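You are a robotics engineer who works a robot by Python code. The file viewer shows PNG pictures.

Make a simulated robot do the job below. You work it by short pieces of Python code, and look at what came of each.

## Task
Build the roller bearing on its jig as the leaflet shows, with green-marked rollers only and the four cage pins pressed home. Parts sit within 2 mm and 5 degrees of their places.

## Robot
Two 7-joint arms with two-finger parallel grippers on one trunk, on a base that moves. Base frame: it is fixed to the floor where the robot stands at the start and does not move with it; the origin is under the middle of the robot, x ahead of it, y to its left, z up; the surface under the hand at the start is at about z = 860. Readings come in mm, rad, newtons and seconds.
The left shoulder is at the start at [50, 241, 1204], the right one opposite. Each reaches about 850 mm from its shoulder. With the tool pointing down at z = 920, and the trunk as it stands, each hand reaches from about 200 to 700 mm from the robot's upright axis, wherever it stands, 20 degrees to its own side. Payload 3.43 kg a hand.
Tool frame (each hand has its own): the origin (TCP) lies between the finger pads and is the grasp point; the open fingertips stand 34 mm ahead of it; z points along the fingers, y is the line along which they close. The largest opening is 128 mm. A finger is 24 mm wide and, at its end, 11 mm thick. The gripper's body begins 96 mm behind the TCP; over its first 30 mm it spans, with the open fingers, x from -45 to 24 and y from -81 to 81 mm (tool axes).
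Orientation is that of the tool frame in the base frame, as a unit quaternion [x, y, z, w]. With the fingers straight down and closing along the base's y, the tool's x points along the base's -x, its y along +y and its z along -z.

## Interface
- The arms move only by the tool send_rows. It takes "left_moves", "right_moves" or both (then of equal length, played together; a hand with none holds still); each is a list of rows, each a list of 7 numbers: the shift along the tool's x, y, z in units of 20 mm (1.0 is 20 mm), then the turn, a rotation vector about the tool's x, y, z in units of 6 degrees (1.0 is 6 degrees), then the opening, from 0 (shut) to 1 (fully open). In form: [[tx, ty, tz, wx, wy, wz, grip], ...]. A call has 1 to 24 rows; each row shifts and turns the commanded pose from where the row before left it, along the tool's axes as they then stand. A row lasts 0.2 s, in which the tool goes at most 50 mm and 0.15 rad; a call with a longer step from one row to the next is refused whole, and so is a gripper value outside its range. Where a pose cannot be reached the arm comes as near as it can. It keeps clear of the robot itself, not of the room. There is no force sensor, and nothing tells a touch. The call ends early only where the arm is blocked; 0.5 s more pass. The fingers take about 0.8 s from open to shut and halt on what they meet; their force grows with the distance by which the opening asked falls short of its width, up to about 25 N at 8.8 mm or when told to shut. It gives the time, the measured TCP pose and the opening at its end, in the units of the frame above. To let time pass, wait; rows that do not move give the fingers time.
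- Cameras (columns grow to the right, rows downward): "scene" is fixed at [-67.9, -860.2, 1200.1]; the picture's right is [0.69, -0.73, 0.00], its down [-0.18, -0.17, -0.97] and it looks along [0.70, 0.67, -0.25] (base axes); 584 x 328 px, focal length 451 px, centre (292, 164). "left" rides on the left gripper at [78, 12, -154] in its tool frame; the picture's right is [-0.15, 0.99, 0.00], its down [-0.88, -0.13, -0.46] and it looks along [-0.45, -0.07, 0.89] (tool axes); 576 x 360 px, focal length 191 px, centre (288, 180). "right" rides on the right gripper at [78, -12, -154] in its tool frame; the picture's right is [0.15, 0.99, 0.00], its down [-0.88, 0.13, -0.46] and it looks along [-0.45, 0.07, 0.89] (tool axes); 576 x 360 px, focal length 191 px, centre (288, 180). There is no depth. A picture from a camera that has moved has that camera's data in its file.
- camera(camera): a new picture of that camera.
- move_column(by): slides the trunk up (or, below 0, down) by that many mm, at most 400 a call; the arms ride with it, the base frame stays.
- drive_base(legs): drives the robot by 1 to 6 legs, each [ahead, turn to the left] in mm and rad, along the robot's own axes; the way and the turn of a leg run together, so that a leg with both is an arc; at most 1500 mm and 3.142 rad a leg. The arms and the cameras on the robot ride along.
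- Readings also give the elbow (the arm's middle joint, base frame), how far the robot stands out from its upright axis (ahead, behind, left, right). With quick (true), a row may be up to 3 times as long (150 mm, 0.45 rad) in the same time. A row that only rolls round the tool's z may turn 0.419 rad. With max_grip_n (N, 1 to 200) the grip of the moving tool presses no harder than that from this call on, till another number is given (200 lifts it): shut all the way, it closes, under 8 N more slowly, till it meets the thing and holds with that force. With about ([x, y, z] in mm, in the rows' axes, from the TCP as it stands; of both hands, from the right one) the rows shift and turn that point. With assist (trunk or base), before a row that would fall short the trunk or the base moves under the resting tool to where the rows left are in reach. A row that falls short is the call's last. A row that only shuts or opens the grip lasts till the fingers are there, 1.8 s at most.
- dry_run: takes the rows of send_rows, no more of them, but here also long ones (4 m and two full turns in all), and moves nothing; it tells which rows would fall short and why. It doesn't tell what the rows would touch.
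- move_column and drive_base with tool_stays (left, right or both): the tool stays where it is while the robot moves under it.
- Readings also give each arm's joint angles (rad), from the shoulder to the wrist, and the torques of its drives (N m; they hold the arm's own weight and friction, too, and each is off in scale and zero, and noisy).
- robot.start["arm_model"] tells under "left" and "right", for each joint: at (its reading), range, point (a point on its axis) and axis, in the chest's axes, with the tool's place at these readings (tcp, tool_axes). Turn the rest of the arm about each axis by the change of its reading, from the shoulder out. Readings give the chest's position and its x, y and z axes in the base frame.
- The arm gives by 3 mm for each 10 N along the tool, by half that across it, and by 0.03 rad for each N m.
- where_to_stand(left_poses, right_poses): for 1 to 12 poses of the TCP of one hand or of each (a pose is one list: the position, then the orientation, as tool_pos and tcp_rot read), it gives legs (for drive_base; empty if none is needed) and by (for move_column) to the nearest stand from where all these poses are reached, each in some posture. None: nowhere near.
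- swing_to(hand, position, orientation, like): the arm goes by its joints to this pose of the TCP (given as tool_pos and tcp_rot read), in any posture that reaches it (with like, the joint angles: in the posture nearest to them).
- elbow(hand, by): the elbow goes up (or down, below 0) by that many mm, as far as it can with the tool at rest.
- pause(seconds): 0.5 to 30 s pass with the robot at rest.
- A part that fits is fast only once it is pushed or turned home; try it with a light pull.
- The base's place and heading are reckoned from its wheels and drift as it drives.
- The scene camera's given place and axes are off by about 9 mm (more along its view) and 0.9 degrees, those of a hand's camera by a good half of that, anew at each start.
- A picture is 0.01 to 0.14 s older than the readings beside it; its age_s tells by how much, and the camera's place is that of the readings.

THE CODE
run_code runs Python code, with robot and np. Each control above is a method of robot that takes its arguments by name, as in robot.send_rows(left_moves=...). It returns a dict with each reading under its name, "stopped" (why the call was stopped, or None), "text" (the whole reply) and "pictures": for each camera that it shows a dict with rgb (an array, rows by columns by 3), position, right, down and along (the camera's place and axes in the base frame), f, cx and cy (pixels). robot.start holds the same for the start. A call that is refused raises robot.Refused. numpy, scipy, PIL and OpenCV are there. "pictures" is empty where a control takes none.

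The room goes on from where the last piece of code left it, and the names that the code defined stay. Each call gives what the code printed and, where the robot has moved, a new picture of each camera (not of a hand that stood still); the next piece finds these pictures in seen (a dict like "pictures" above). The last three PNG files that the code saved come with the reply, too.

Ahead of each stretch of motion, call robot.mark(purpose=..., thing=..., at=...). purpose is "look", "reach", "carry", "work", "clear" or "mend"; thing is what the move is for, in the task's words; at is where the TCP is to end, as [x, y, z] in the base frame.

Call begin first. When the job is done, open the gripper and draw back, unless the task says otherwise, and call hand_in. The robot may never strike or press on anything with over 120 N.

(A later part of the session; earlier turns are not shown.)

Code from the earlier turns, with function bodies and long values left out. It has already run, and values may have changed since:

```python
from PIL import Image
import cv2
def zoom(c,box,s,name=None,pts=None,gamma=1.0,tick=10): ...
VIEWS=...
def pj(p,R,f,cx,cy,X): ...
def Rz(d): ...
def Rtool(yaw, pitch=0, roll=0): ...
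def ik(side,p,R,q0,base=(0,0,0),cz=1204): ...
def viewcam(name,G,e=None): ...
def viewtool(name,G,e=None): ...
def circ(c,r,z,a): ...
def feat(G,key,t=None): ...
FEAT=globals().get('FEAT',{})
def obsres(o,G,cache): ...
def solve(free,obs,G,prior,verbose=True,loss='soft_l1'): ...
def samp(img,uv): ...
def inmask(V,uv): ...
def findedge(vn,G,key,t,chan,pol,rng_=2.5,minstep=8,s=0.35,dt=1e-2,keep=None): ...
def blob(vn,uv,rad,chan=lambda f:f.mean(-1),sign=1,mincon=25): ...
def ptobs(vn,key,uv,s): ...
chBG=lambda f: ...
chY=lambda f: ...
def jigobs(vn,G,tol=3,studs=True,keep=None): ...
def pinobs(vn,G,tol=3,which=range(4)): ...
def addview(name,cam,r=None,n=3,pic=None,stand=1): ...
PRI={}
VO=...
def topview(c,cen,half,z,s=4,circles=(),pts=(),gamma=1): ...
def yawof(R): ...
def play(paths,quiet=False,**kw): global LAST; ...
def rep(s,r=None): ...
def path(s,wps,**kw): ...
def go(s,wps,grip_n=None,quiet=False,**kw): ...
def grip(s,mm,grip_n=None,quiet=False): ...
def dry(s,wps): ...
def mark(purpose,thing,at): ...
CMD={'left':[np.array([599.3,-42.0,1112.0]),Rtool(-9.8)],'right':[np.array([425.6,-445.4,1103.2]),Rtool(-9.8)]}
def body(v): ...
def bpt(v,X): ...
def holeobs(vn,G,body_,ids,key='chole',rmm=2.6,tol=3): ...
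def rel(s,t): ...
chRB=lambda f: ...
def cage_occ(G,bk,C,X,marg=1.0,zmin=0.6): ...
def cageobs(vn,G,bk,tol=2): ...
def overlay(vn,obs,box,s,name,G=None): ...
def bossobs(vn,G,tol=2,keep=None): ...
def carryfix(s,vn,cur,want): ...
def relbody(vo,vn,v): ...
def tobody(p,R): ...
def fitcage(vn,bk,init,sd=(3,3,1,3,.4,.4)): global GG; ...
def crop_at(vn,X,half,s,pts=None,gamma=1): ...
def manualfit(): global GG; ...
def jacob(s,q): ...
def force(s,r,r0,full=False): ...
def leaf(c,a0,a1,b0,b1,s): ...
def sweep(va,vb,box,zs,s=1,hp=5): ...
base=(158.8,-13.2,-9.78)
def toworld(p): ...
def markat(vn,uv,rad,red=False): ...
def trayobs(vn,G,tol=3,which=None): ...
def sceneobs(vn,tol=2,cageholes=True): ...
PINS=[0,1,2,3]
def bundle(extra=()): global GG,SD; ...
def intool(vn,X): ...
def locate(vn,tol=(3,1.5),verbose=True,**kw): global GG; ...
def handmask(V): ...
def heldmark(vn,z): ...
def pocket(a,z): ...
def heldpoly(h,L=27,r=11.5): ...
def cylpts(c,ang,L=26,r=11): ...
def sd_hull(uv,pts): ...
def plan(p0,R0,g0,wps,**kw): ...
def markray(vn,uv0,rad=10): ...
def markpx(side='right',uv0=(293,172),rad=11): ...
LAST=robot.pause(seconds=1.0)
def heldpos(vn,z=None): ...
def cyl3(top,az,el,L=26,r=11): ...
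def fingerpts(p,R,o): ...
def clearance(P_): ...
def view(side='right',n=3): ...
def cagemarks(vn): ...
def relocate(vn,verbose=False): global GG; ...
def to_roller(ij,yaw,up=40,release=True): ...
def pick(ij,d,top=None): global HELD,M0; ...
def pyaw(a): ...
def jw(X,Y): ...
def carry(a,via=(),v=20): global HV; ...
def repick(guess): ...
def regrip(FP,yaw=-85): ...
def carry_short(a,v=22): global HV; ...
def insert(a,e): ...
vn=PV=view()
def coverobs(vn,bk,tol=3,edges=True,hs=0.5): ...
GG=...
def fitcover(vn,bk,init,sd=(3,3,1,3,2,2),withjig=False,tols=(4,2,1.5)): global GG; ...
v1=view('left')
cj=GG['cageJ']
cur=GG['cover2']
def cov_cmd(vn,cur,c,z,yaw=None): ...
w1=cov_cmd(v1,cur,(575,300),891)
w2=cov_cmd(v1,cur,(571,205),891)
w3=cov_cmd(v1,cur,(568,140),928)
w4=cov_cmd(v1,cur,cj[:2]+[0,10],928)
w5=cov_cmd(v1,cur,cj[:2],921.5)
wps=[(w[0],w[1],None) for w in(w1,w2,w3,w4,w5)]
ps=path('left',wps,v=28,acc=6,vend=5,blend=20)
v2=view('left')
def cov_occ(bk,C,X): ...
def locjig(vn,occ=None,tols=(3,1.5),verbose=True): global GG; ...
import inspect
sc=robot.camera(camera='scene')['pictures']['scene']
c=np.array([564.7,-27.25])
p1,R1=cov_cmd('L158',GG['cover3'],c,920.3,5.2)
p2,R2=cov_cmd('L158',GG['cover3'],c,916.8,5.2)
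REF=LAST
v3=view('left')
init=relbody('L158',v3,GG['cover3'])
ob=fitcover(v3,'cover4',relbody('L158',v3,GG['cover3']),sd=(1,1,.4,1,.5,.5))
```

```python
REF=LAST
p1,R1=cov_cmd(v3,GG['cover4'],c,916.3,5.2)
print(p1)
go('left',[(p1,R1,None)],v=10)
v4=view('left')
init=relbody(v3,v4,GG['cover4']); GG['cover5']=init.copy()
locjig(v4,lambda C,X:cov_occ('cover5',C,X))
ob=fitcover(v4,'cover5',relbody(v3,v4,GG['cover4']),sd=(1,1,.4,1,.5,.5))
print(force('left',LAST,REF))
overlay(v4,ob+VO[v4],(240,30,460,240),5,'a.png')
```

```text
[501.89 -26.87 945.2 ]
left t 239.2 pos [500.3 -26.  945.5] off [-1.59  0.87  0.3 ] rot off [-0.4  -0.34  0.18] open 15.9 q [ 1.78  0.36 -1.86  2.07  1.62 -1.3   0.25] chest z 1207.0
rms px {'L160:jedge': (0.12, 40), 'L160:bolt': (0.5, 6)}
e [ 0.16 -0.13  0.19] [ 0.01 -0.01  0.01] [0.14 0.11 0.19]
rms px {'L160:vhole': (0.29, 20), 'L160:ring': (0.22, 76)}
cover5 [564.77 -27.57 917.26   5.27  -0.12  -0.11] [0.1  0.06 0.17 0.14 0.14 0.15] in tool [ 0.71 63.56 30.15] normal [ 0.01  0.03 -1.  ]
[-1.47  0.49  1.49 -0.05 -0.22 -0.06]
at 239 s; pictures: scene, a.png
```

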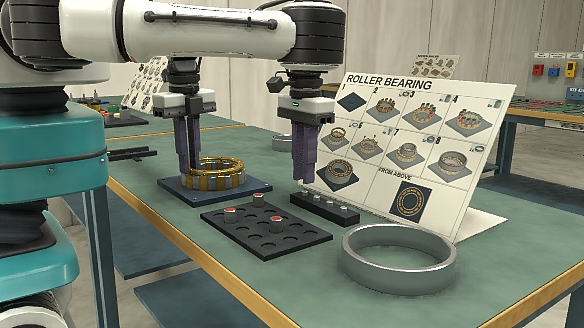

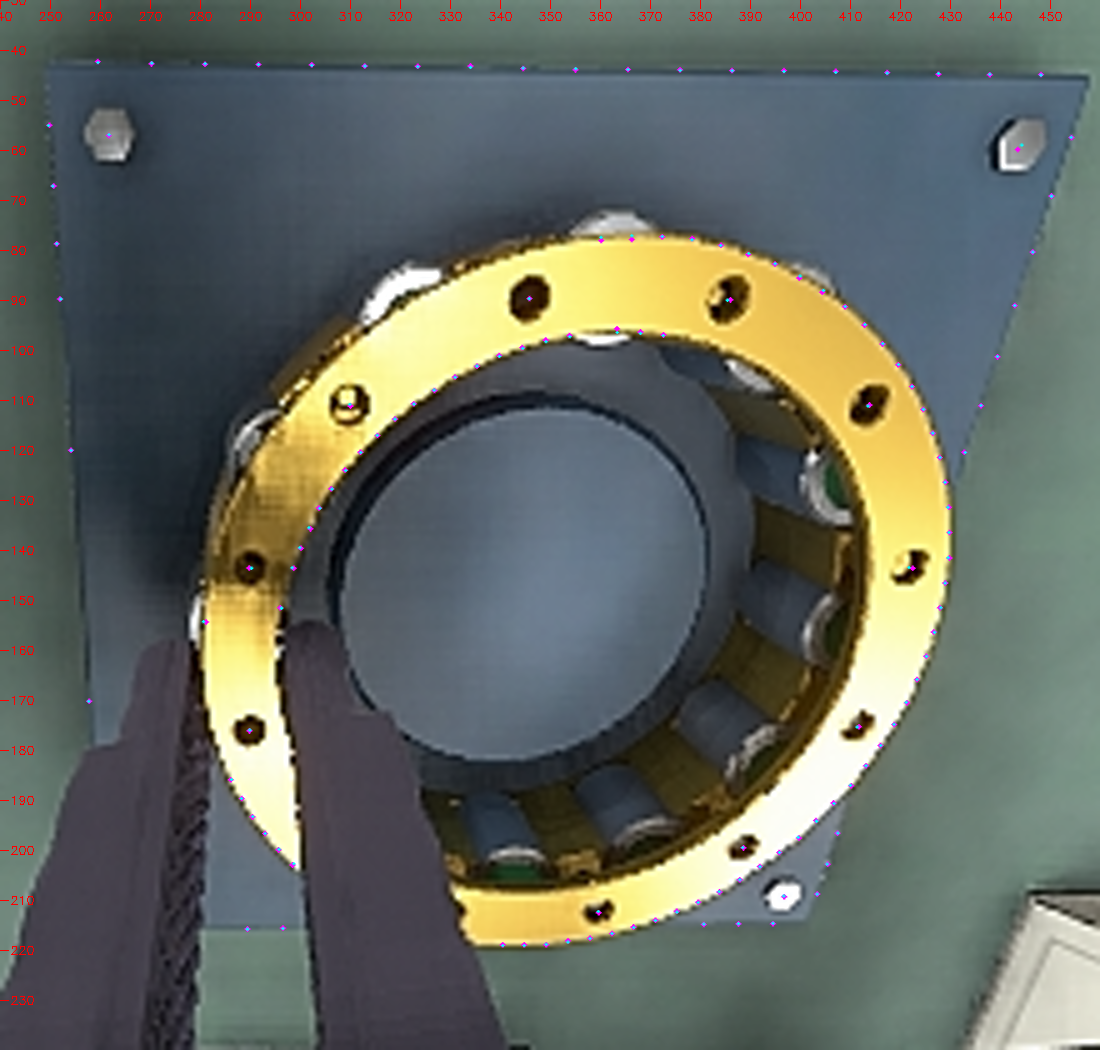

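```python
REF=LAST
p1,R1=cov_cmd(v4,GG['cover5'],[564.6,-27.75],913.0,5.25)
print(p1)
go('left',[(p1,R1,None)],v=10)
v5=view('left')
init=relbody(v4,v5,GG['cover5']); GG['cover6']=init.copy()
locjig(v5,lambda C,X:cov_occ('cover6',C,X))
ob=fitcover(v5,'cover6',relbody(v4,v5,GG['cover5']),sd=(1,1,.6,1,1,1))
print(force('left',LAST,REF))
zoom(VIEWS[v5]['pic'],(260,50,460,240),6,'a.png')
```

```text
[501.77 -27.08 941.06]
left t 239.9 pos [499.3 -26.5 942.6] off [-2.47  0.58  1.54] rot off [ 0.29 -0.3   0.3 ] open 15.9 q [ 1.78  0.35 -1.87  2.06  1.62 -1.31  0.26] chest z 1207.1
rms px {'L161:jedge': (0.11, 42), 'L161:bolt': (0.59, 6)}
e [ 0.36 -0.92 -0.04] [-0.03 -0.01  0.02] [0.15 0.11 0.18]
rms px {'L161:vhole': (0.24, 20), 'L161:ring': (0.28, 77)}
cover6 [564.66 -27.42 914.02   5.29   0.05   0.11] [0.1  0.06 0.18 0.14 0.15 0.16] in tool [ 0.82 63.62 30.44] normal [ 0.02  0.03 -1.  ]
[ 1.1   1.49  1.54 -0.11 -0.2   0.11]
at 240 s; pictures: scene, left, a.png
```

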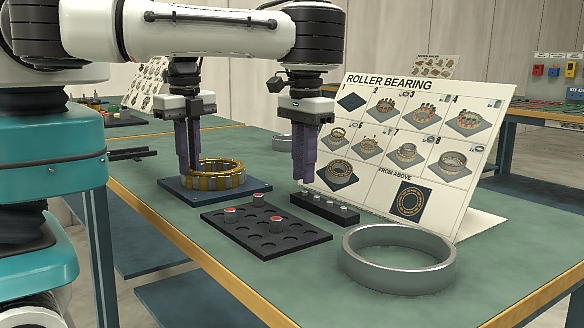

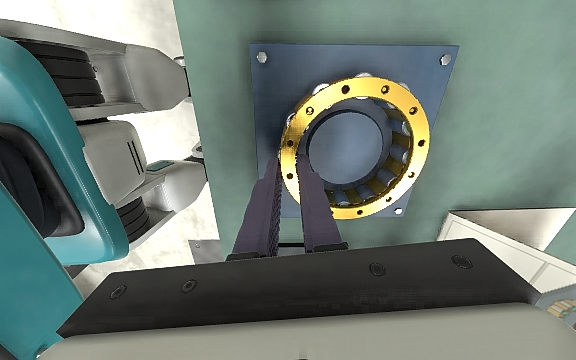

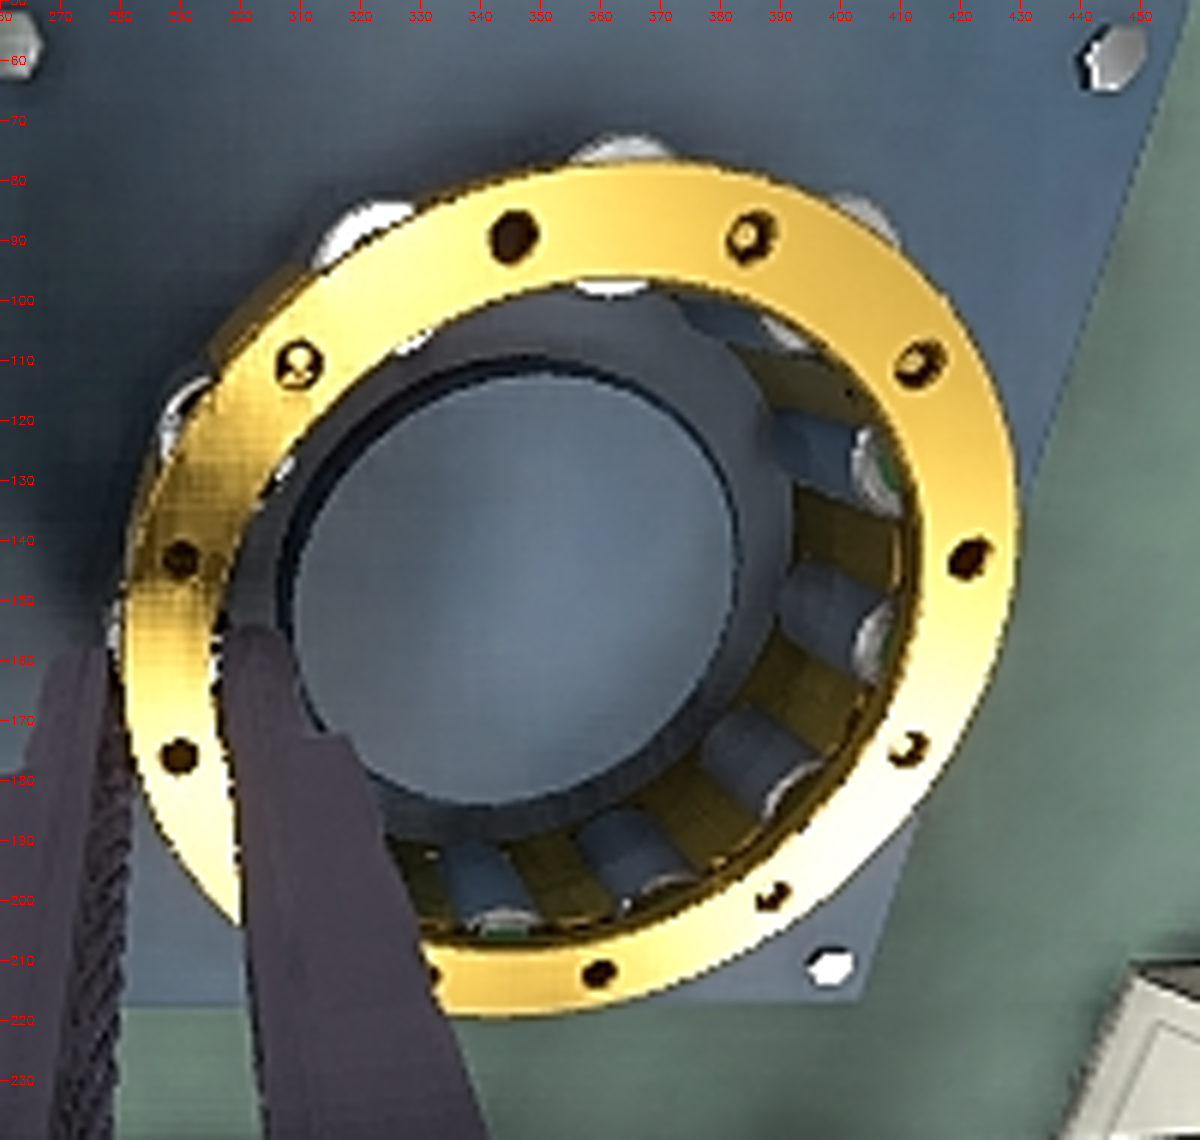

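```python
REF=LAST
p=CMD['left'][0].copy()
go('left',[(p+[0,0,-1.2],None,None)],v=10)
print(force('left',LAST,REF))
mark('clear','cover',list(p+[0,0,40]))
grip('left',25)
v6=view('left')
GG['cover7']=np.array([564.7,-27.4,911.8,5.3,0,0])
locjig(v6,lambda C,X:cov_occ('cover7',C,X))
ob=fitcover(v6,'cover7',GG['cover7'].copy(),sd=(1,1,1.5,1,1,1))
zoom(VIEWS[v6]['pic'],(260,50,460,240),6,'a.png')
```

```text
left t 240.5 pos [499.8 -24.7 940.8] off [-1.97  2.38  0.94] rot off [ 0.29 -0.62  0.21] open 15.9 q [ 1.78  0.35 -1.87  2.06  1.61 -1.31  0.26] chest z 1207.0
[ 0.78  0.01  1.06  0.42  0.02 -0.01]
left t 241.2 pos [499.  -26.9 941.4] off [-2.77  0.18  1.54] rot off [-0.11 -0.05  0.21] open 24.7 q [ 1.77  0.35 -1.87  2.06  1.62 -1.3   0.25] chest z 1207.0
rms px {'L162:jedge': (0.19, 43), 'L162:bolt': (0.55, 6)}
e [ 0.47 -0.81  0.42] [-0.01 -0.    0.03] [0.15 0.11 0.18]
rms px {'L162:vhole': (0.32, 20), 'L162:ring': (0.27, 81)}
cover7 [564.42 -27.33 911.65   5.2   -0.39  -0.15] [0.09 0.06 0.18 0.14 0.14 0.17] in tool [ 1.64 64.35 31.37] normal [ 0.02  0.02 -1.  ]
at 241 s; pictures: scene, left, a.png
```

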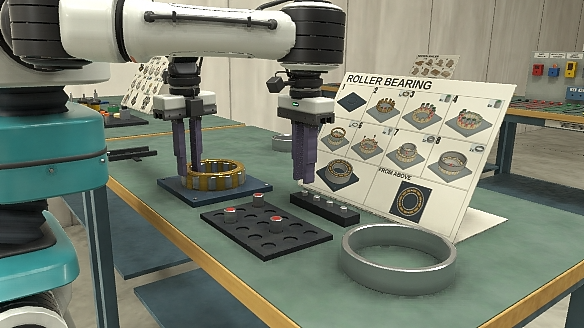

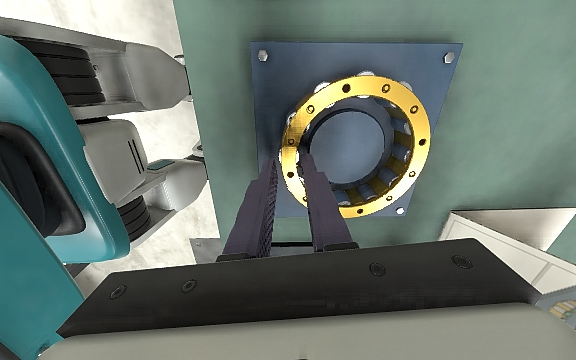

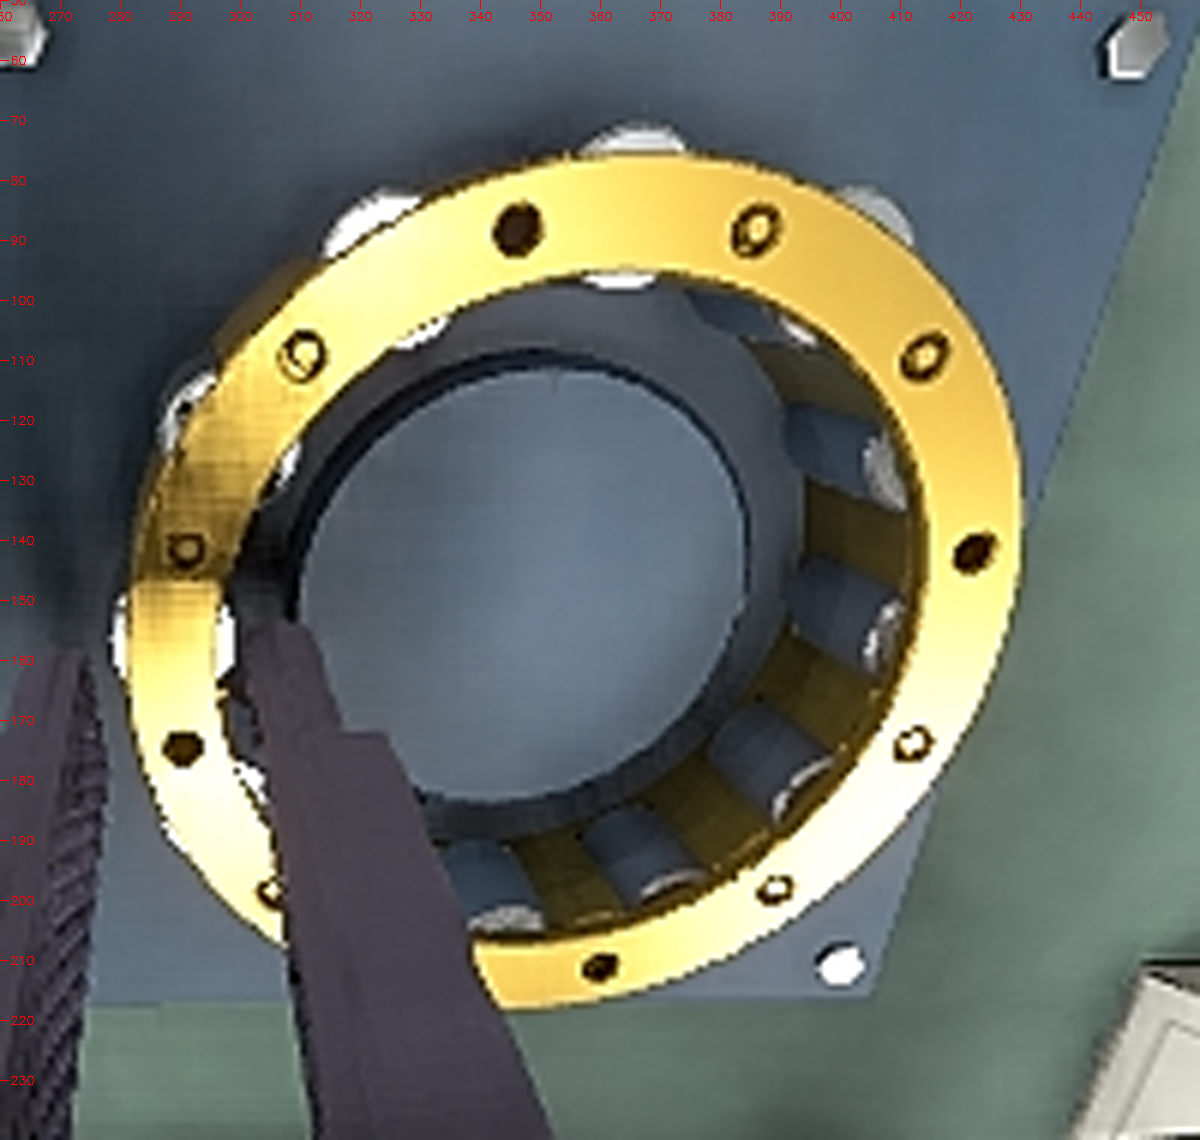

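```python
X=np.array([980,133,880.])
ims=[];names=[]
for vn,V in VIEWS.items():
    try:
        C=viewcam(vn,GG)
    except Exception as e: continue
    d=(X-C[0])@C[1][:,2]
    if d<=0: continue
    uv=pj(*C,X); uv=np.asarray(uv).reshape(-1)
    h,w=V['pic']['rgb'].shape[:2]
    if 10<uv[0]<w-10 and 5<uv[1]<h-10:
        names.append(vn); print(vn,np.round(uv),round(d),np.round(C[0]),end=' | ')
print(len(names))
```

```text
L0 [338. 294.] 609 [ 362.   57. 1256.] | R0 [407. 328.] 686 [ 261. -393. 1253.] | S0 [287. 143.] 1456 [ -50. -851. 1188.] | L1 [394. 245.] 511 [ 525.  -19. 1256.] | R1 [479. 300.] 605 [ 347. -445. 1253.] | S1 [287. 143.] 1456 [ -50. -851. 1188.] | L2 [196. 269.] 323 [ 665.  197. 1099.] | S2 [287. 143.] 1456 [ -50. -851. 1188.] | L3 [181. 298.] 282 [ 662.  198. 1051.] | L4 [342. 344.] 405 [ 482.   39. 1083.] | S4 [287. 143.] 1456 [ -50. -851. 1188.] | S5 [287. 143.] 1456 [ -50. -851. 1188.] | S6 [287. 143.] 1456 [ -50. -851. 1188.] | S7 [287. 143.] 1456 [ -50. -851. 1188.] | S8 [287. 143.] 1456 [ -50. -851. 1188.] | S9 [287. 143.] 1456 [ -50. -851. 1188.] | L10 [545. 274.] 357 [ 517.  474. 1118.] | R2 [435. 337.] 466 [ 417. -203. 1125.] | S10 [287. 143.] 1456 [ -50. -851. 1188.] | R5 [133. 307.] 403 [ 478.  -54. 1110.] | S11 [287. 143.] 1456 [ -50. -851. 1188.] | R6 [380. 234.] 611 [ 348. -148.  987.] | S12 [287. 143.] 1456 [ -50. -851. 1188.] | R7 [380. 243.] 603 [ 347. -148.  960.] | S13 [287. 143.] 1456 [ -50. -851. 1188.] | R8 [380. 241.] 606 [ 346. -148.  967.] | R9 [537.  30.] 356 [ 477. -235. 1056.] | S14 [287. 143.] 1456 [ -50. -851. 1188.] | S15 [287. 143.] 1456 [ -50. -851. 1188.] | S16 [287. 143.] 1456 [ -50. -851. 1188.] | S17 [287. 143.] 1456 [ -50. -851. 1188.] | S18 [287. 143.] 1456 [ -50. -851. 1188.] | S19 [287. 143.] 1456 [ -50. -851.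 1188.] | S20 [287. 143.] 1456 [ -50. -851. 1188.] | S21 [287. 143.] 1456 [ -50. -851. 1188.] | S22 [287. 143.] 1456 [ -50. -851. 1188.] | R103 [514. 300.] 355 [ 456.  -34. 1099.] | S23 [287. 143.] 1456 [ -50. -851. 1188.] | R106 [515. 299.] 356 [ 455.  -36. 1103.] | R107 [533. 317.] 329 [ 455.  -35. 1073.] | R108 [473. 349.] 416 [ 452. -250. 1086.] | R110 [397. 336.] 422 [ 476.  -89. 1102.] | R114 [293. 340.] 440 [ 519. -123. 1102.] | S24 [287. 143.] 1456 [ -50. -851. 1188.] | R121 [380.  20.] 401 [ 545. -129. 1104.] | R122 [384.   9.] 383 [ 546. -130. 1085.] | R123 [384.  10.] 384 [ 546. -130. 1086.] | S25 [287. 143.] 1456 [ -50. -851. 1188.] | Sx [287. 143.] 1456 [ -50. -851. 1188.] | R138 [450. 291.] 352 [ 535.   62. 1103.] | R139 [461. 307.] 326 [ 537.   64. 1074.] | R140 [461. 307.] 325 [ 537.   63. 1073.] | R143 [341. 329.] 418 [ 496.   37. 1105.] | R144 [344. 344.] 392 [ 498.   36. 1075.] | R147 [238. 334.] 435 [ 475.   -5. 1104.] | R148 [236. 350.] 410 [ 475.   -6. 1074.] | R151 [131. 311.] 398 [ 476.  -50. 1102.] | R152 [119. 328.] 370 [ 477.  -54. 1074.] | R153 [489. 318.] 378 [ 553. -250. 1095.] | S26 [287. 143.] 1456 [ -50. -851. 1188.] | L154 [543. 274.] 358 [ 516.  474. 1118.] | S27 [287. 143.] 1456 [ -50. -851. 1188.] | 62
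at 241 s; pictures: none, as the robot has not moved
```

```python
t=np.arange(0,360,30.)
def ringpts(c,r,z): return circ(c,r,z,t)
ims=[]
for vn in ['L1','L2','R9','R121','R122','S27','R6','R7']:
    im=crop_at(vn,X,36,4,pts=ringpts((980,133),52.5,898))
    cv2.putText(im,vn,(5,20),0,0.6,(255,0,0),2); ims.append(im)
Image.fromarray(np.vstack([np.hstack(ims[:4]),np.hstack(ims[4:])])).save('a.png')
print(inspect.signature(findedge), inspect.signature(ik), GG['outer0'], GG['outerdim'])
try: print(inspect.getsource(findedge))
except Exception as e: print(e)
print(FEAT.keys() if 'FEAT' in globals() else None)
```

```text
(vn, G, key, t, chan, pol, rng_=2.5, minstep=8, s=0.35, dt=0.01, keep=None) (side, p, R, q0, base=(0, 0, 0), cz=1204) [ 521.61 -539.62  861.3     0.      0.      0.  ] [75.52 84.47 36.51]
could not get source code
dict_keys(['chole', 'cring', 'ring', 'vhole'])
at 241 s; pictures: a.png
```

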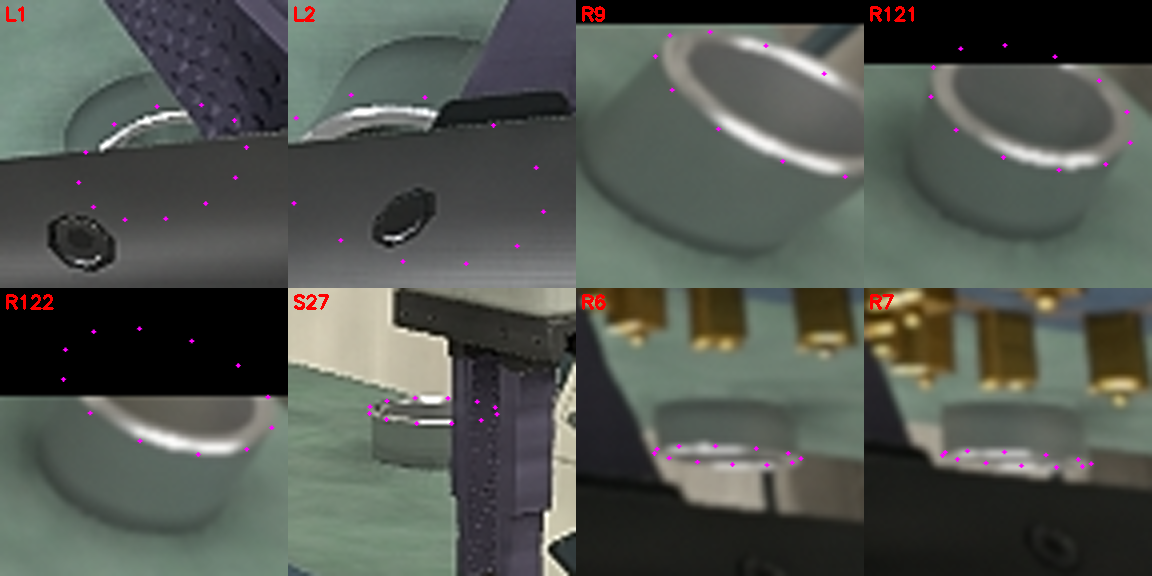

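```python
qL=np.array(LAST['left_joint angles']); print(qL)
for s in ['left']:
    print([np.round(j['range'],2) for j in robot.start['arm_model'][s]['joints']] if 'joints' in robot.start['arm_model'][s] else robot.start['arm_model'][s].keys())
def ringgrasp(c,ztop,yaw,pitch,depth=11,fwd=3):
    R=Rtool(yaw,pitch); h=Rz(yaw)@np.array([1,0,0.])
    # lower tip corner (tool x=+12 or -12, z=34) sits 'depth' below ring top, 'fwd' beyond the diameter
    cs=[R@np.array([sx*12,0,34.]) for sx in(1,-1)]; cn=min(cs,key=lambda v:v[2])
    return np.r_[c[0],c[1],ztop-depth]+h*fwd-cn,R
for pitch in(25,30,35,40,45):
    for yaw in(-6,):
        p,R=ringgrasp((986,137),898.2,yaw,pitch)
        print(pitch,yaw,np.round(p),ik('left',p,R,qL,base), ik('left',p+[0,0,25],R,qL,base))
    for yaw in(-30,-50,-70):
        p,R=ringgrasp((564.7,-27.3),925,yaw,pitch)
        print('   jig',pitch,yaw,np.round(p),ik('left',p,R,qL,base))
```

```text
[ 1.77  0.35 -1.87  2.06  1.62 -1.3   0.25]
dict_keys(['at', 'range', 'point', 'axis', 'slides', 'tcp', 'tool_axes'])
25 -6 [986. 137. 923.] (array([ 1.45,  0.13, -1.54,  0.13,  1.49, -0.94,  0.09]), np.float64(23.68838389601006)) (array([ 1.49,  0.13, -1.58,  0.13,  1.54, -0.98,  0.08]), np.float64(21.879065833037725))
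   jig 25 -30 [564. -27. 950.] (array([ 1.59,  0.55, -1.74,  2.24,  1.05, -1.35,  1.42]), np.float64(0.0011873461978522718))
   jig 25 -50 [564. -27. 950.] (array([ 1.62,  0.66, -1.77,  2.23,  1.13, -1.14,  0.98]), np.float64(0.0009631044800370349))
   jig 25 -70 [565. -27. 950.] (array([ 1.67,  0.72, -1.82,  2.17,  1.33, -0.98,  0.47]), np.float64(0.0005600450168740023))
30 -6 [982. 137. 923.] (array([ 1.44,  0.13, -1.64,  0.13,  1.59, -0.88,  0.09]), np.float64(9.580425850509716)) (array([ 1.49,  0.13, -1.66,  0.13,  1.62, -0.93,  0.09]), np.float64(7.564225802629619))
   jig 30 -30 [562. -25. 949.] (array([ 1.52,  0.58, -1.72,  2.31,  0.9 , -1.39,  1.46]), np.float64(0.0013067211994286987))
   jig 30 -50 [562. -25. 949.] (array([ 1.55,  0.72, -1.74,  2.3 ,  0.99, -1.13,  1.02]), np.float64(0.0011405436033831591))
   jig 30 -70 [563. -24. 949.] (array([ 1.62,  0.8 , -1.81,  2.22,  1.24, -0.91,  0.48]), np.float64(0.0007295016644752199))
35 -6 [979. 138. 922.] (array([ 1.47,  0.25, -1.82,  0.4 ,  1.62, -0.78,  0.29]), np.float64(0.004707226142427214)) (array([ 1.52,  0.29, -1.82,  0.47,  1.6 , -0.82,  0.32]), np.float64(0.0035343056501929023))
   jig 35 -30 [559. -24. 949.] (array([ 1.44,  0.6 , -1.7 ,  2.37,  0.73, -1.44,  1.49]), np.float64(0.0014254748719735033))
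   jig 35 -50 [560. -22. 949.] (array([ 1.46,  0.78, -1.71,  2.36,  0.84, -1.12,  1.04]), np.float64(0.0013307449765542084))
   jig 35 -70 [562. -21. 949.] (array([ 1.56,  0.87, -1.8 ,  2.26,  1.14, -0.83,  0.48]), np.float64(0.000919776673143625))
40 -6 [976. 138. 921.] (array([ 1.5 ,  0.38, -1.88,  0.68,  1.44, -0.67,  0.55]), np.float64(0.0012945228996825747)) (array([ 1.54,  0.4 , -1.88,  0.72,  1.44, -0.71,  0.56]), np.float64(0.0011529325350347374))
   jig 40 -30 [556. -22. 948.] (array([ 1.35,  0.62, -1.7 ,  2.43,  0.56, -1.48,  1.51]), np.float64(0.0015547904868036238))
   jig 40 -50 [558. -20. 948.] (array([ 1.37,  0.84, -1.69,  2.41,  0.68, -1.09,  1.06]), np.float64(0.0015463018242117758))
   jig 40 -70 [561. -18. 948.] (array([ 1.49,  0.94, -1.78,  2.3 ,  1.04, -0.75,  0.48]), np.float64(0.0011414186816127556))
45 -6 [974. 138. 920.] (array([ 1.49,  0.46, -1.88,  0.83,  1.2 , -0.6 ,  0.78]), np.float64(0.0010045851028753234)) (array([ 1.53,  0.48, -1.87,  0.88,  1.22, -0.64,  0.77]), np.float64(0.0008988839077375165))
   jig 45 -30 [554. -21. 947.] (array([ 1.4 ,  0.62, -1.83,  2.46,  0.41, -1.47,  1.62]), np.float64(1.099384767952952))
   jig 45 -50 [557. -18. 947.] (array([ 1.27,  0.89, -1.67,  2.45,  0.51, -1.05,  1.08]), np.float64(0.0018015246327071801))
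   jig 45 -70 [560. -16. 947.] (array([ 1.41,  1.01, -1.76,  2.32,  0.94, -0.66,  0.48]), np.float64(0.0014126490930442988))
at 241 s; pictures: none, as the robot has not moved
```

```python
GG['coverJ']=np.array([564.5,-27.35,911.75,5.23,0,0])
p=CMD['left'][0].copy()
pg,Rg=ringgrasp((986,137),898.2,-6,40)
pre=pg-Rg[:,2]*62+np.array([0,0,0])
print(pg,pre)
wps=[(p+[0,0,22],None,None),(p+[25,15,45],Rtool(-85,3),None),(np.array([720,110,990.]),Rtool(-42,22),80),(pre,Rg,128)]
print(dry('left',wps))
```

```text
[976.39 138.01 920.96] [936.76 142.18 968.45]
every row is in reach
at 241 s; pictures: scene
```

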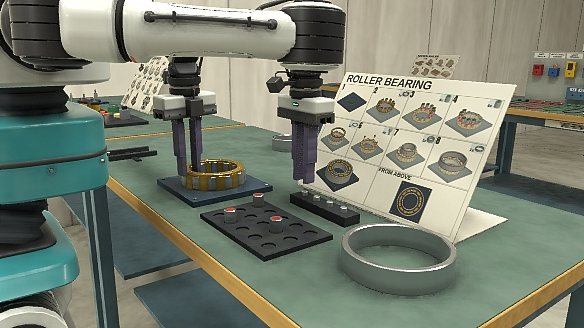

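```python
mark('clear','cover',list(p+[0,0,22]))
go('left',[(p+[0,0,22],None,None)],v=80,vend=60) if False else None
mark('clear','cover',list(pre))
go('left',wps,v=220)
vI=view('left')
zoom(VIEWS[vI]['pic'],(180,40,400,260),5,'a.png',pts=pj(*viewcam(vI,GG),circ((986,137),52.5,898,np.arange(0,360,15.))))
```

```text
left t 247.5 pos [933.3 145.1 970.6] off [-3.46  2.92  2.15] rot off [-0.33  0.21 -0.1 ] open 128.3 q [ 1.62  0.6  -1.85  1.11  1.24 -0.81  0.8 ] chest z 1204.5
at 247 s; pictures: scene, left, a.png
```

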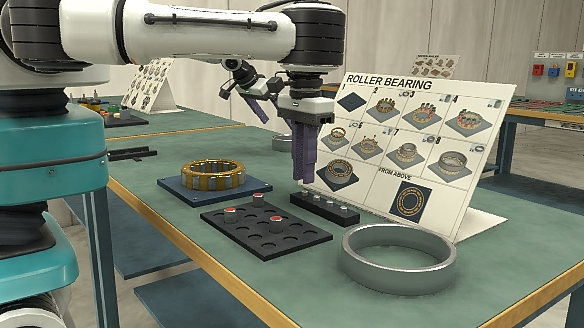

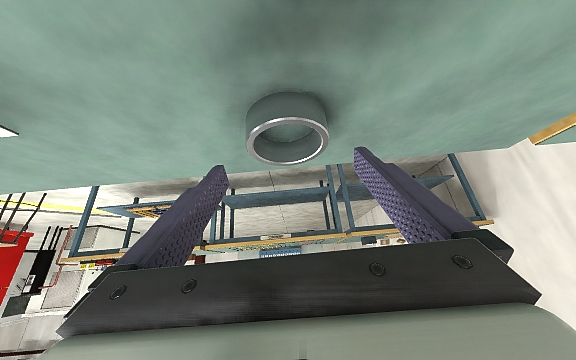

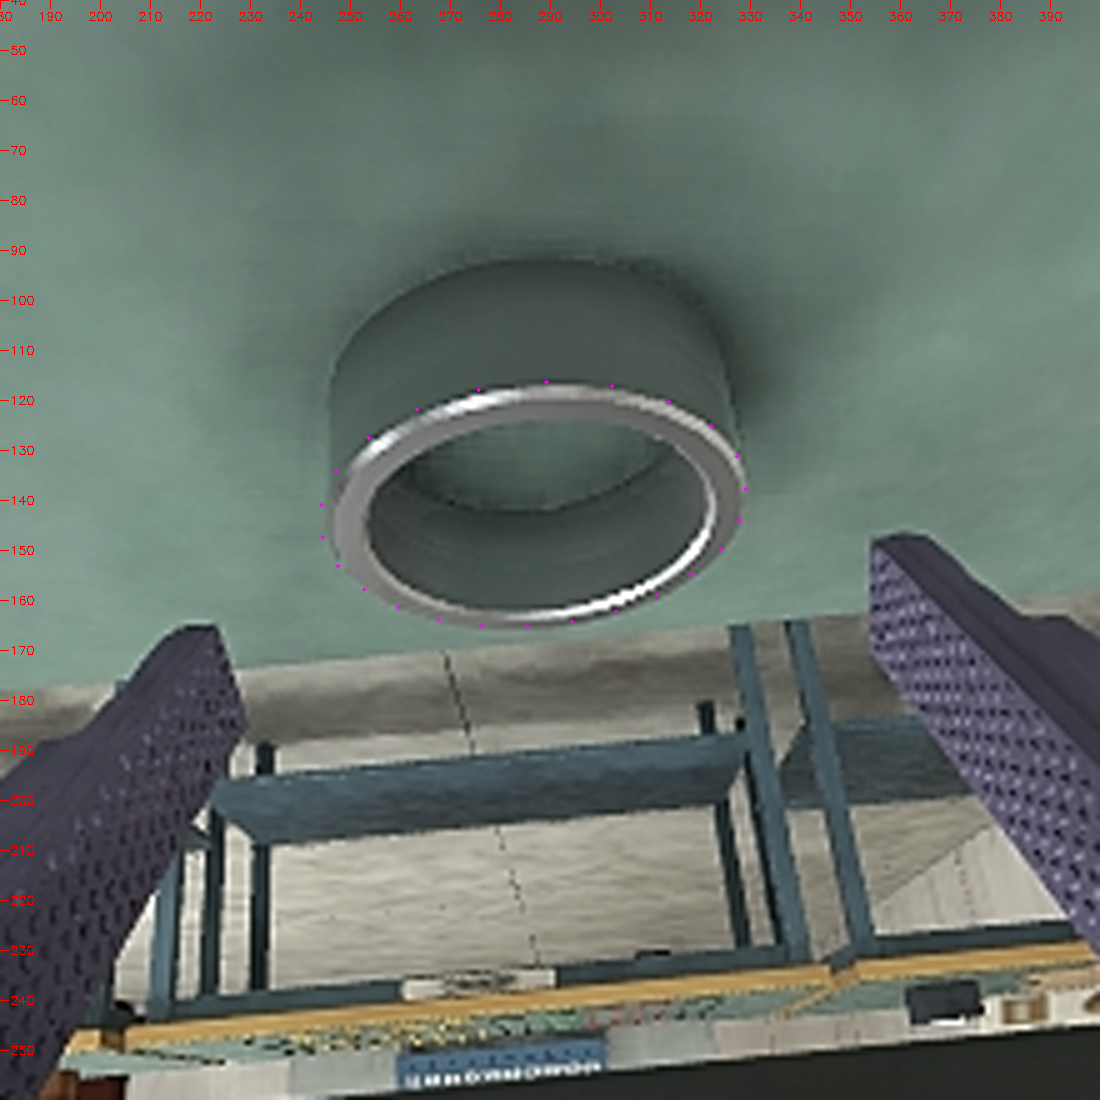

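```python
vP=view('right')
rep('right')
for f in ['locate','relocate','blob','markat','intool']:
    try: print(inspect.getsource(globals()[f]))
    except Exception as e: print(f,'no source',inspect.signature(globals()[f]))
print(VIEWS[PV].keys(),VIEWS[vP].keys())
C=viewcam(vP,GG)
zoom(VIEWS[vP]['pic'],(170,90,400,260),5,'a.png',pts=pj(*C,np.array([np.r_[GG['pin%d'%i],GG['pinz']] for i in range(4)])))
Image.fromarray(VIEWS[vP]['pic']['rgb']).resize((1152,720)).save('b.png')
```

```text
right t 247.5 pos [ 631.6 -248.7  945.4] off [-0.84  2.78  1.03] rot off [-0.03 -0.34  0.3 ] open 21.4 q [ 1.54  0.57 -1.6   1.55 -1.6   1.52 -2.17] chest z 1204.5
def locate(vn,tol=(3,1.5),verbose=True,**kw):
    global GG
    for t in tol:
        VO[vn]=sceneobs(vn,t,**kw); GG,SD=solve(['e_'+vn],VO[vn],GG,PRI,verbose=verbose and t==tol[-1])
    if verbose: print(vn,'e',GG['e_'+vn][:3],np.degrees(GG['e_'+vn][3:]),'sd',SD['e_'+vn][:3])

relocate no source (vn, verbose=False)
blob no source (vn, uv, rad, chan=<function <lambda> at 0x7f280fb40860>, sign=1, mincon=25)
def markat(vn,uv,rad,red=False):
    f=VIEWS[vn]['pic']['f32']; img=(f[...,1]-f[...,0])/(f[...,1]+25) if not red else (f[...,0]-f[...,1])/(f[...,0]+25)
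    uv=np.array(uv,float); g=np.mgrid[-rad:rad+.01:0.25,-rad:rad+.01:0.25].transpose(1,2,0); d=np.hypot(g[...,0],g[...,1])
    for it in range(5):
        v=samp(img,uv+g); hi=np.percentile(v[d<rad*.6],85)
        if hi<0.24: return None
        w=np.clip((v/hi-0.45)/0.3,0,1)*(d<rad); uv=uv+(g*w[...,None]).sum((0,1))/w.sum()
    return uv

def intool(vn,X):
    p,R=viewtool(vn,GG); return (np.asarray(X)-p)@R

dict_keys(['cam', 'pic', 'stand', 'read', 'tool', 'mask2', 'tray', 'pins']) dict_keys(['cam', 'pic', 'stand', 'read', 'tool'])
at 247 s; pictures: a.png, b.png
```

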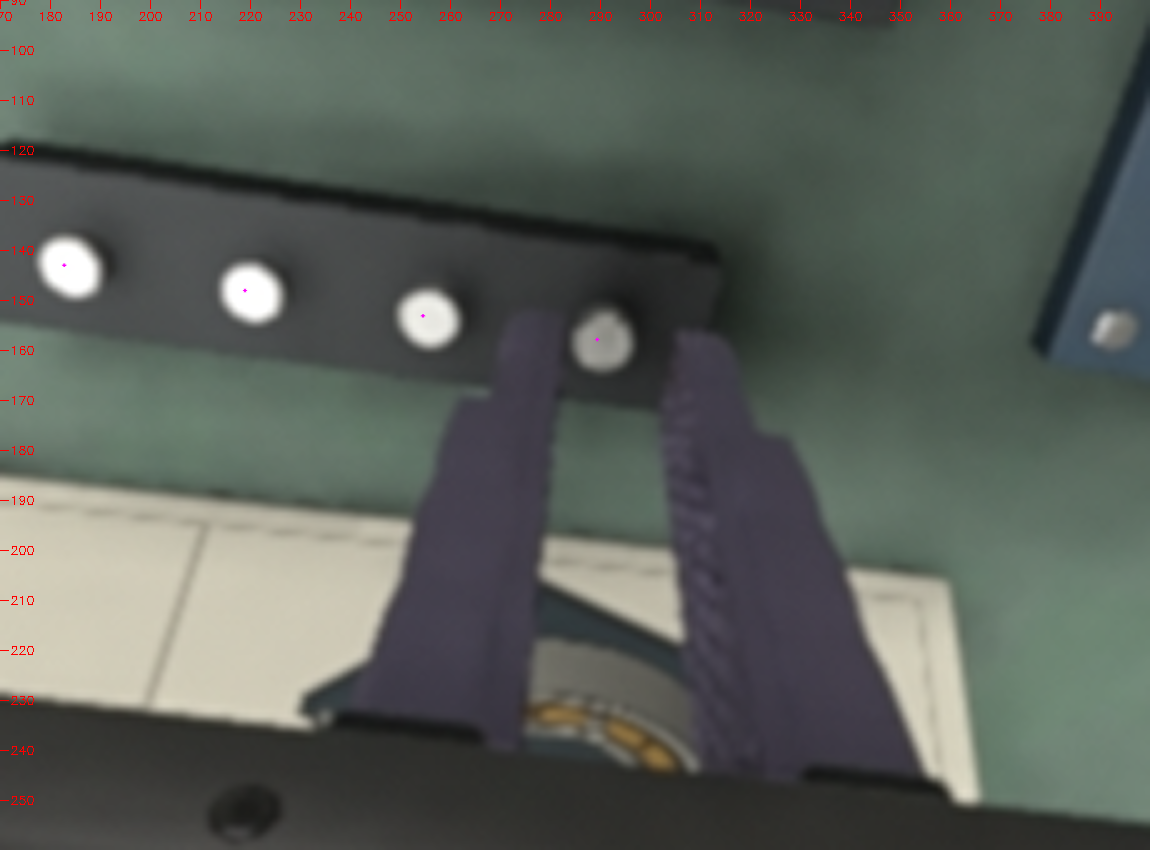

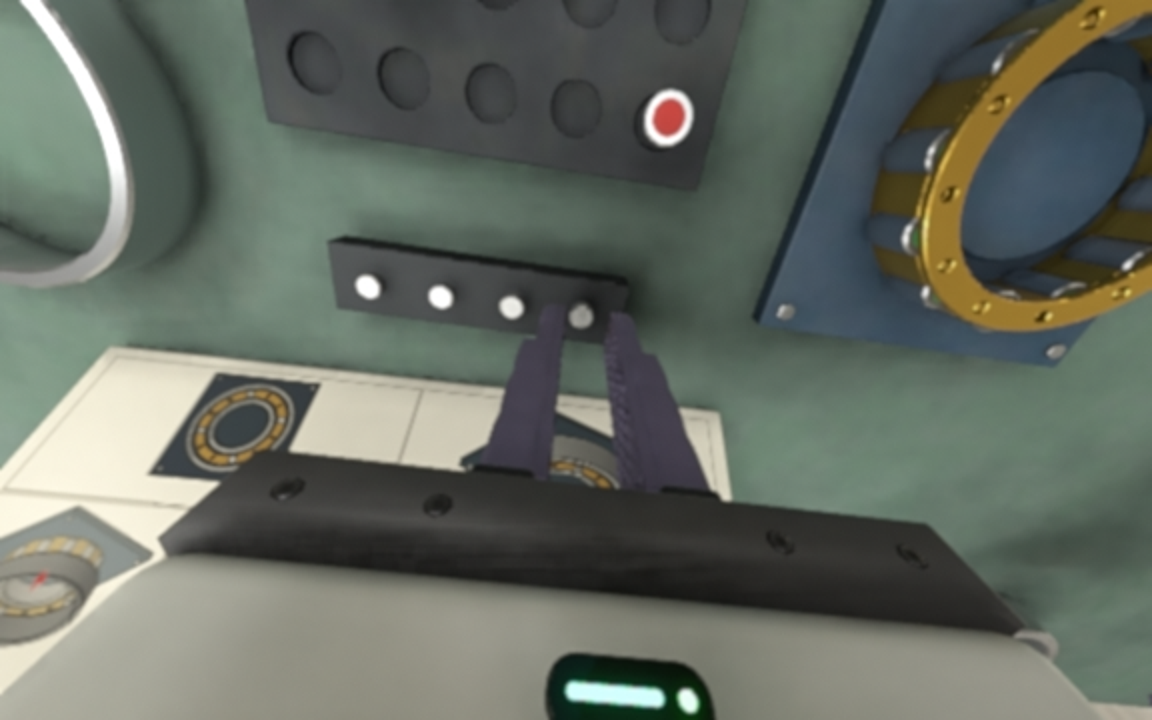

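```python
occC=lambda C,X:cov_occ('coverJ',C,X)
locjig(vP,occC)
pin3=np.r_[GG['pin3'],GG['pinz']]
print('pin3 in tool',intool(vP,pin3),viewtool(vP,GG)[0])
X=np.array([622,-310,881.])
cand=[]
for vn,V in VIEWS.items():
    try: C=viewcam(vn,GG)
    except Exception as e: continue
    d=(X-C[0])@C[1][:,2]
    if d<=0 or vn[0]=='S': continue
    uv=np.asarray(pj(*C,X)).reshape(-1)
    if 40<uv[0]<536 and 20<uv[1]<235:
        v=X-C[0]; cand.append((vn,np.round(uv),round(np.linalg.norm(v)),round(np.degrees(np.arctan2(-v[2],np.hypot(v[0],v[1]))))))
print(cand)
```

```text
rms px {'R164:jedge': (0.18, 51), 'R164:bolt': (1.15, 4), 'R164:rol': (0.08, 2), 'R164:pin': (0.07, 8)}
e [-0.51 -1.22 -0.68] [-0.07 -0.   -0.  ] [0.12 0.11 0.2 ]
pin3 in tool [-0.64 -2.11 56.59] [ 631.81 -249.26  944.95]
[('L0', array([155., 221.]), 585, 40), ('L1', array([174., 175.]), 484, 51), ('R1', array([351., 210.]), 482, 51), ('R2', array([229., 225.]), 336, 47), ('R6', array([192., 176.]), 335, 19), ('R7', array([188., 193.]), 329, 14), ('T', array([351., 196.]), 416, 19), ('R8', array([189., 190.]), 332, 15), ('R10', array([417., 232.]), 330, 39), ('R15', array([356., 210.]), 390, 17), ('R16', array([359., 221.]), 373, 14), ('R108', array([250., 222.]), 273, 49), ('R110', array([136., 204.]), 346, 40), ('R111', array([119., 218.]), 326, 36), ('R114', array([87., 84.]), 307, 46), ('R115', array([58., 86.]), 283, 42), ('R116', array([377., 170.]), 248, 56), ('R117', array([389., 181.]), 225, 52), ('R119', array([348., 224.]), 376, 30), ('R120', array([358., 218.]), 358, 13), ('R124', array([450., 179.]), 299, 44), ('R125', array([466., 191.]), 280, 40), ('R129', array([471., 145.]), 292, 45), ('R130', array([491., 154.]), 270, 41), ('R136', array([312., 229.]), 275, 48), ('R141', array([341., 234.]),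 287, 45), ('R143', array([ 43., 193.]), 431, 31), ('R153', array([241., 149.]), 232, 67), ('R164', array([240., 149.]), 232, 67)]
at 247 s; pictures: none, as the robot has not moved
```

```python
ims=[]
t=np.arange(0,360,60.)
for vn in ['R7','R16','R120','R117','S27','R153']:
    Xp=np.r_[GG['pin2'],884]
    pts=np.vstack([np.r_[GG['pin%d'%i],z] for i in range(4) for z in (GG['pinz'][0],)])
    im=crop_at(vn,Xp,22,9,pts=pts,gamma=.6)
    cv2.putText(im,vn,(5,20),0,0.6,(255,0,0),2); ims.append(im)
Image.fromarray(np.vstack([np.hstack(ims[:3]),np.hstack(ims[3:])])).save('a.png')
# averaged scene picture
acc=np.mean([robot.camera(camera='scene')['pictures']['scene']['rgb'].astype(float) for i in range(4)],0).astype(np.uint8)
zoom(acc,(285,180,370,232),14,'b.png',gamma=.6,tick=5)
```

```text
at 247 s; pictures: a.png, b.png
```

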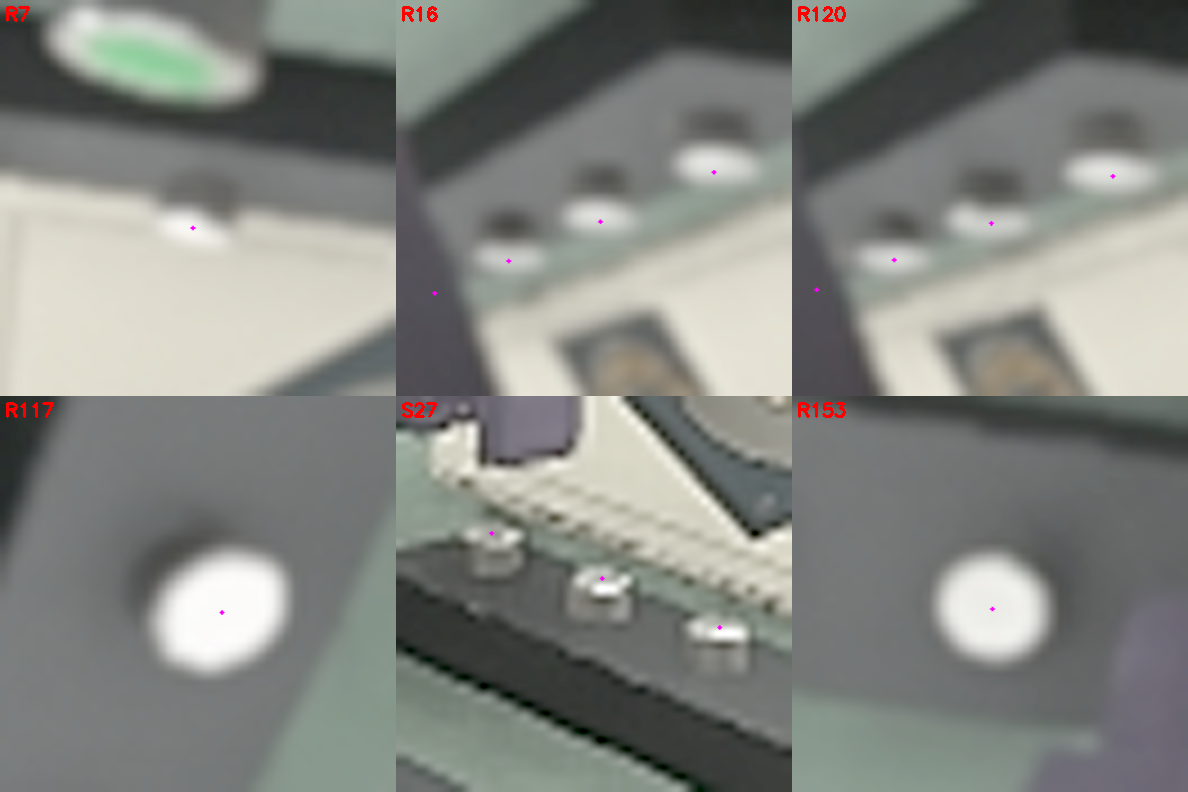

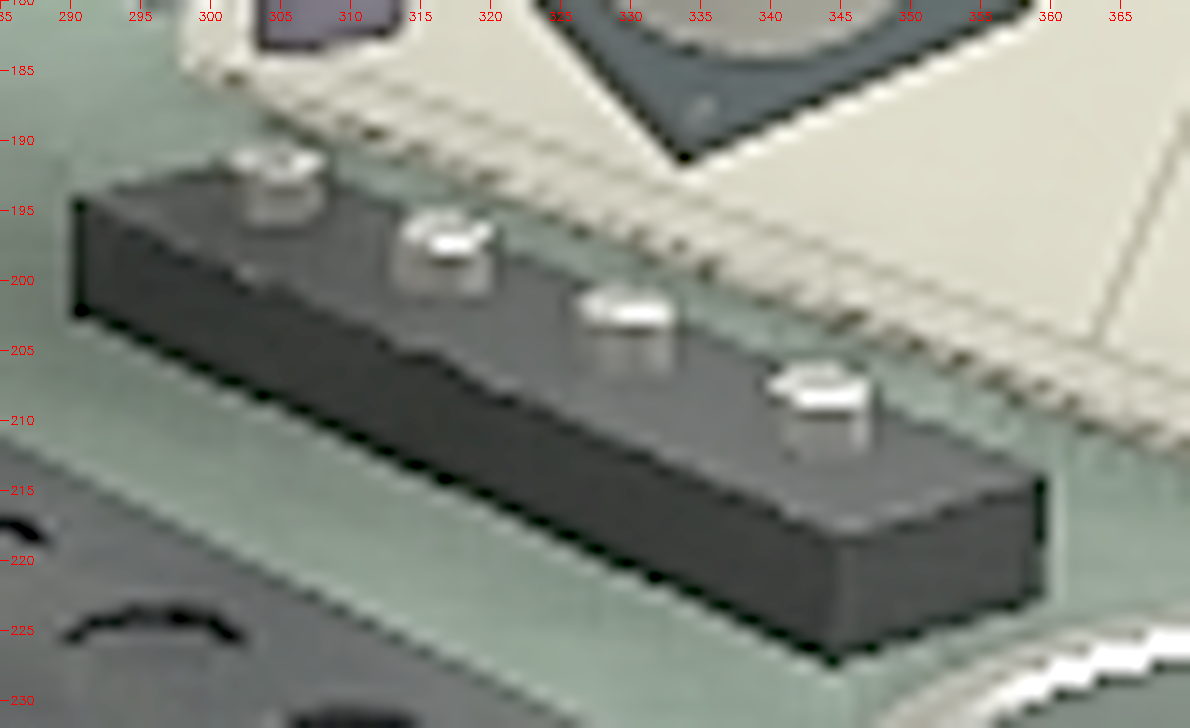

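```python
pt,Rt=viewtool(vP,GG)
want=np.r_[GG['pin3'],916.2]
mark('reach','cage pin',list(want))
d=want-pt; print(d)
tgt=CMD['right'][0]+d+np.array([0,0.5,0])
go('right',[(np.r_[tgt[:2],CMD['right'][0][2]-10],None,None),(tgt,None,None)],v=60)
vQ=view('right'); locjig(vQ,occC)
print('pin3 in tool',intool(vQ,pin3),viewtool(vQ,GG)[0])
zoom(VIEWS[vQ]['pic'],(240,130,350,210),10,'a.png',pts=pj(*viewcam(vQ,GG),pin3))
```

```text
[  0.63  -2.22 -28.75]
right t 248.4 pos [ 631.6 -250.5  916.2] off [-1.46  2.71  0.59] rot off [-0.02 -0.23  0.3 ] open 21.4 q [ 1.49  0.56 -1.62  1.54 -1.64  1.47 -2.17] chest z 1204.5
rms px {'R165:jedge': (0.14, 48), 'R165:bolt': (1.33, 4), 'R165:rol': (0.05, 2), 'R165:pin': (0.08, 8)}
e [-0.3  -0.3  -0.16] [-0.04 -0.    0.01] [0.09 0.09 0.16]
pin3 in tool [-0.55 -0.95 27.77] [ 631.92 -250.45  916.13]
at 248 s; pictures: scene, right, a.png
```

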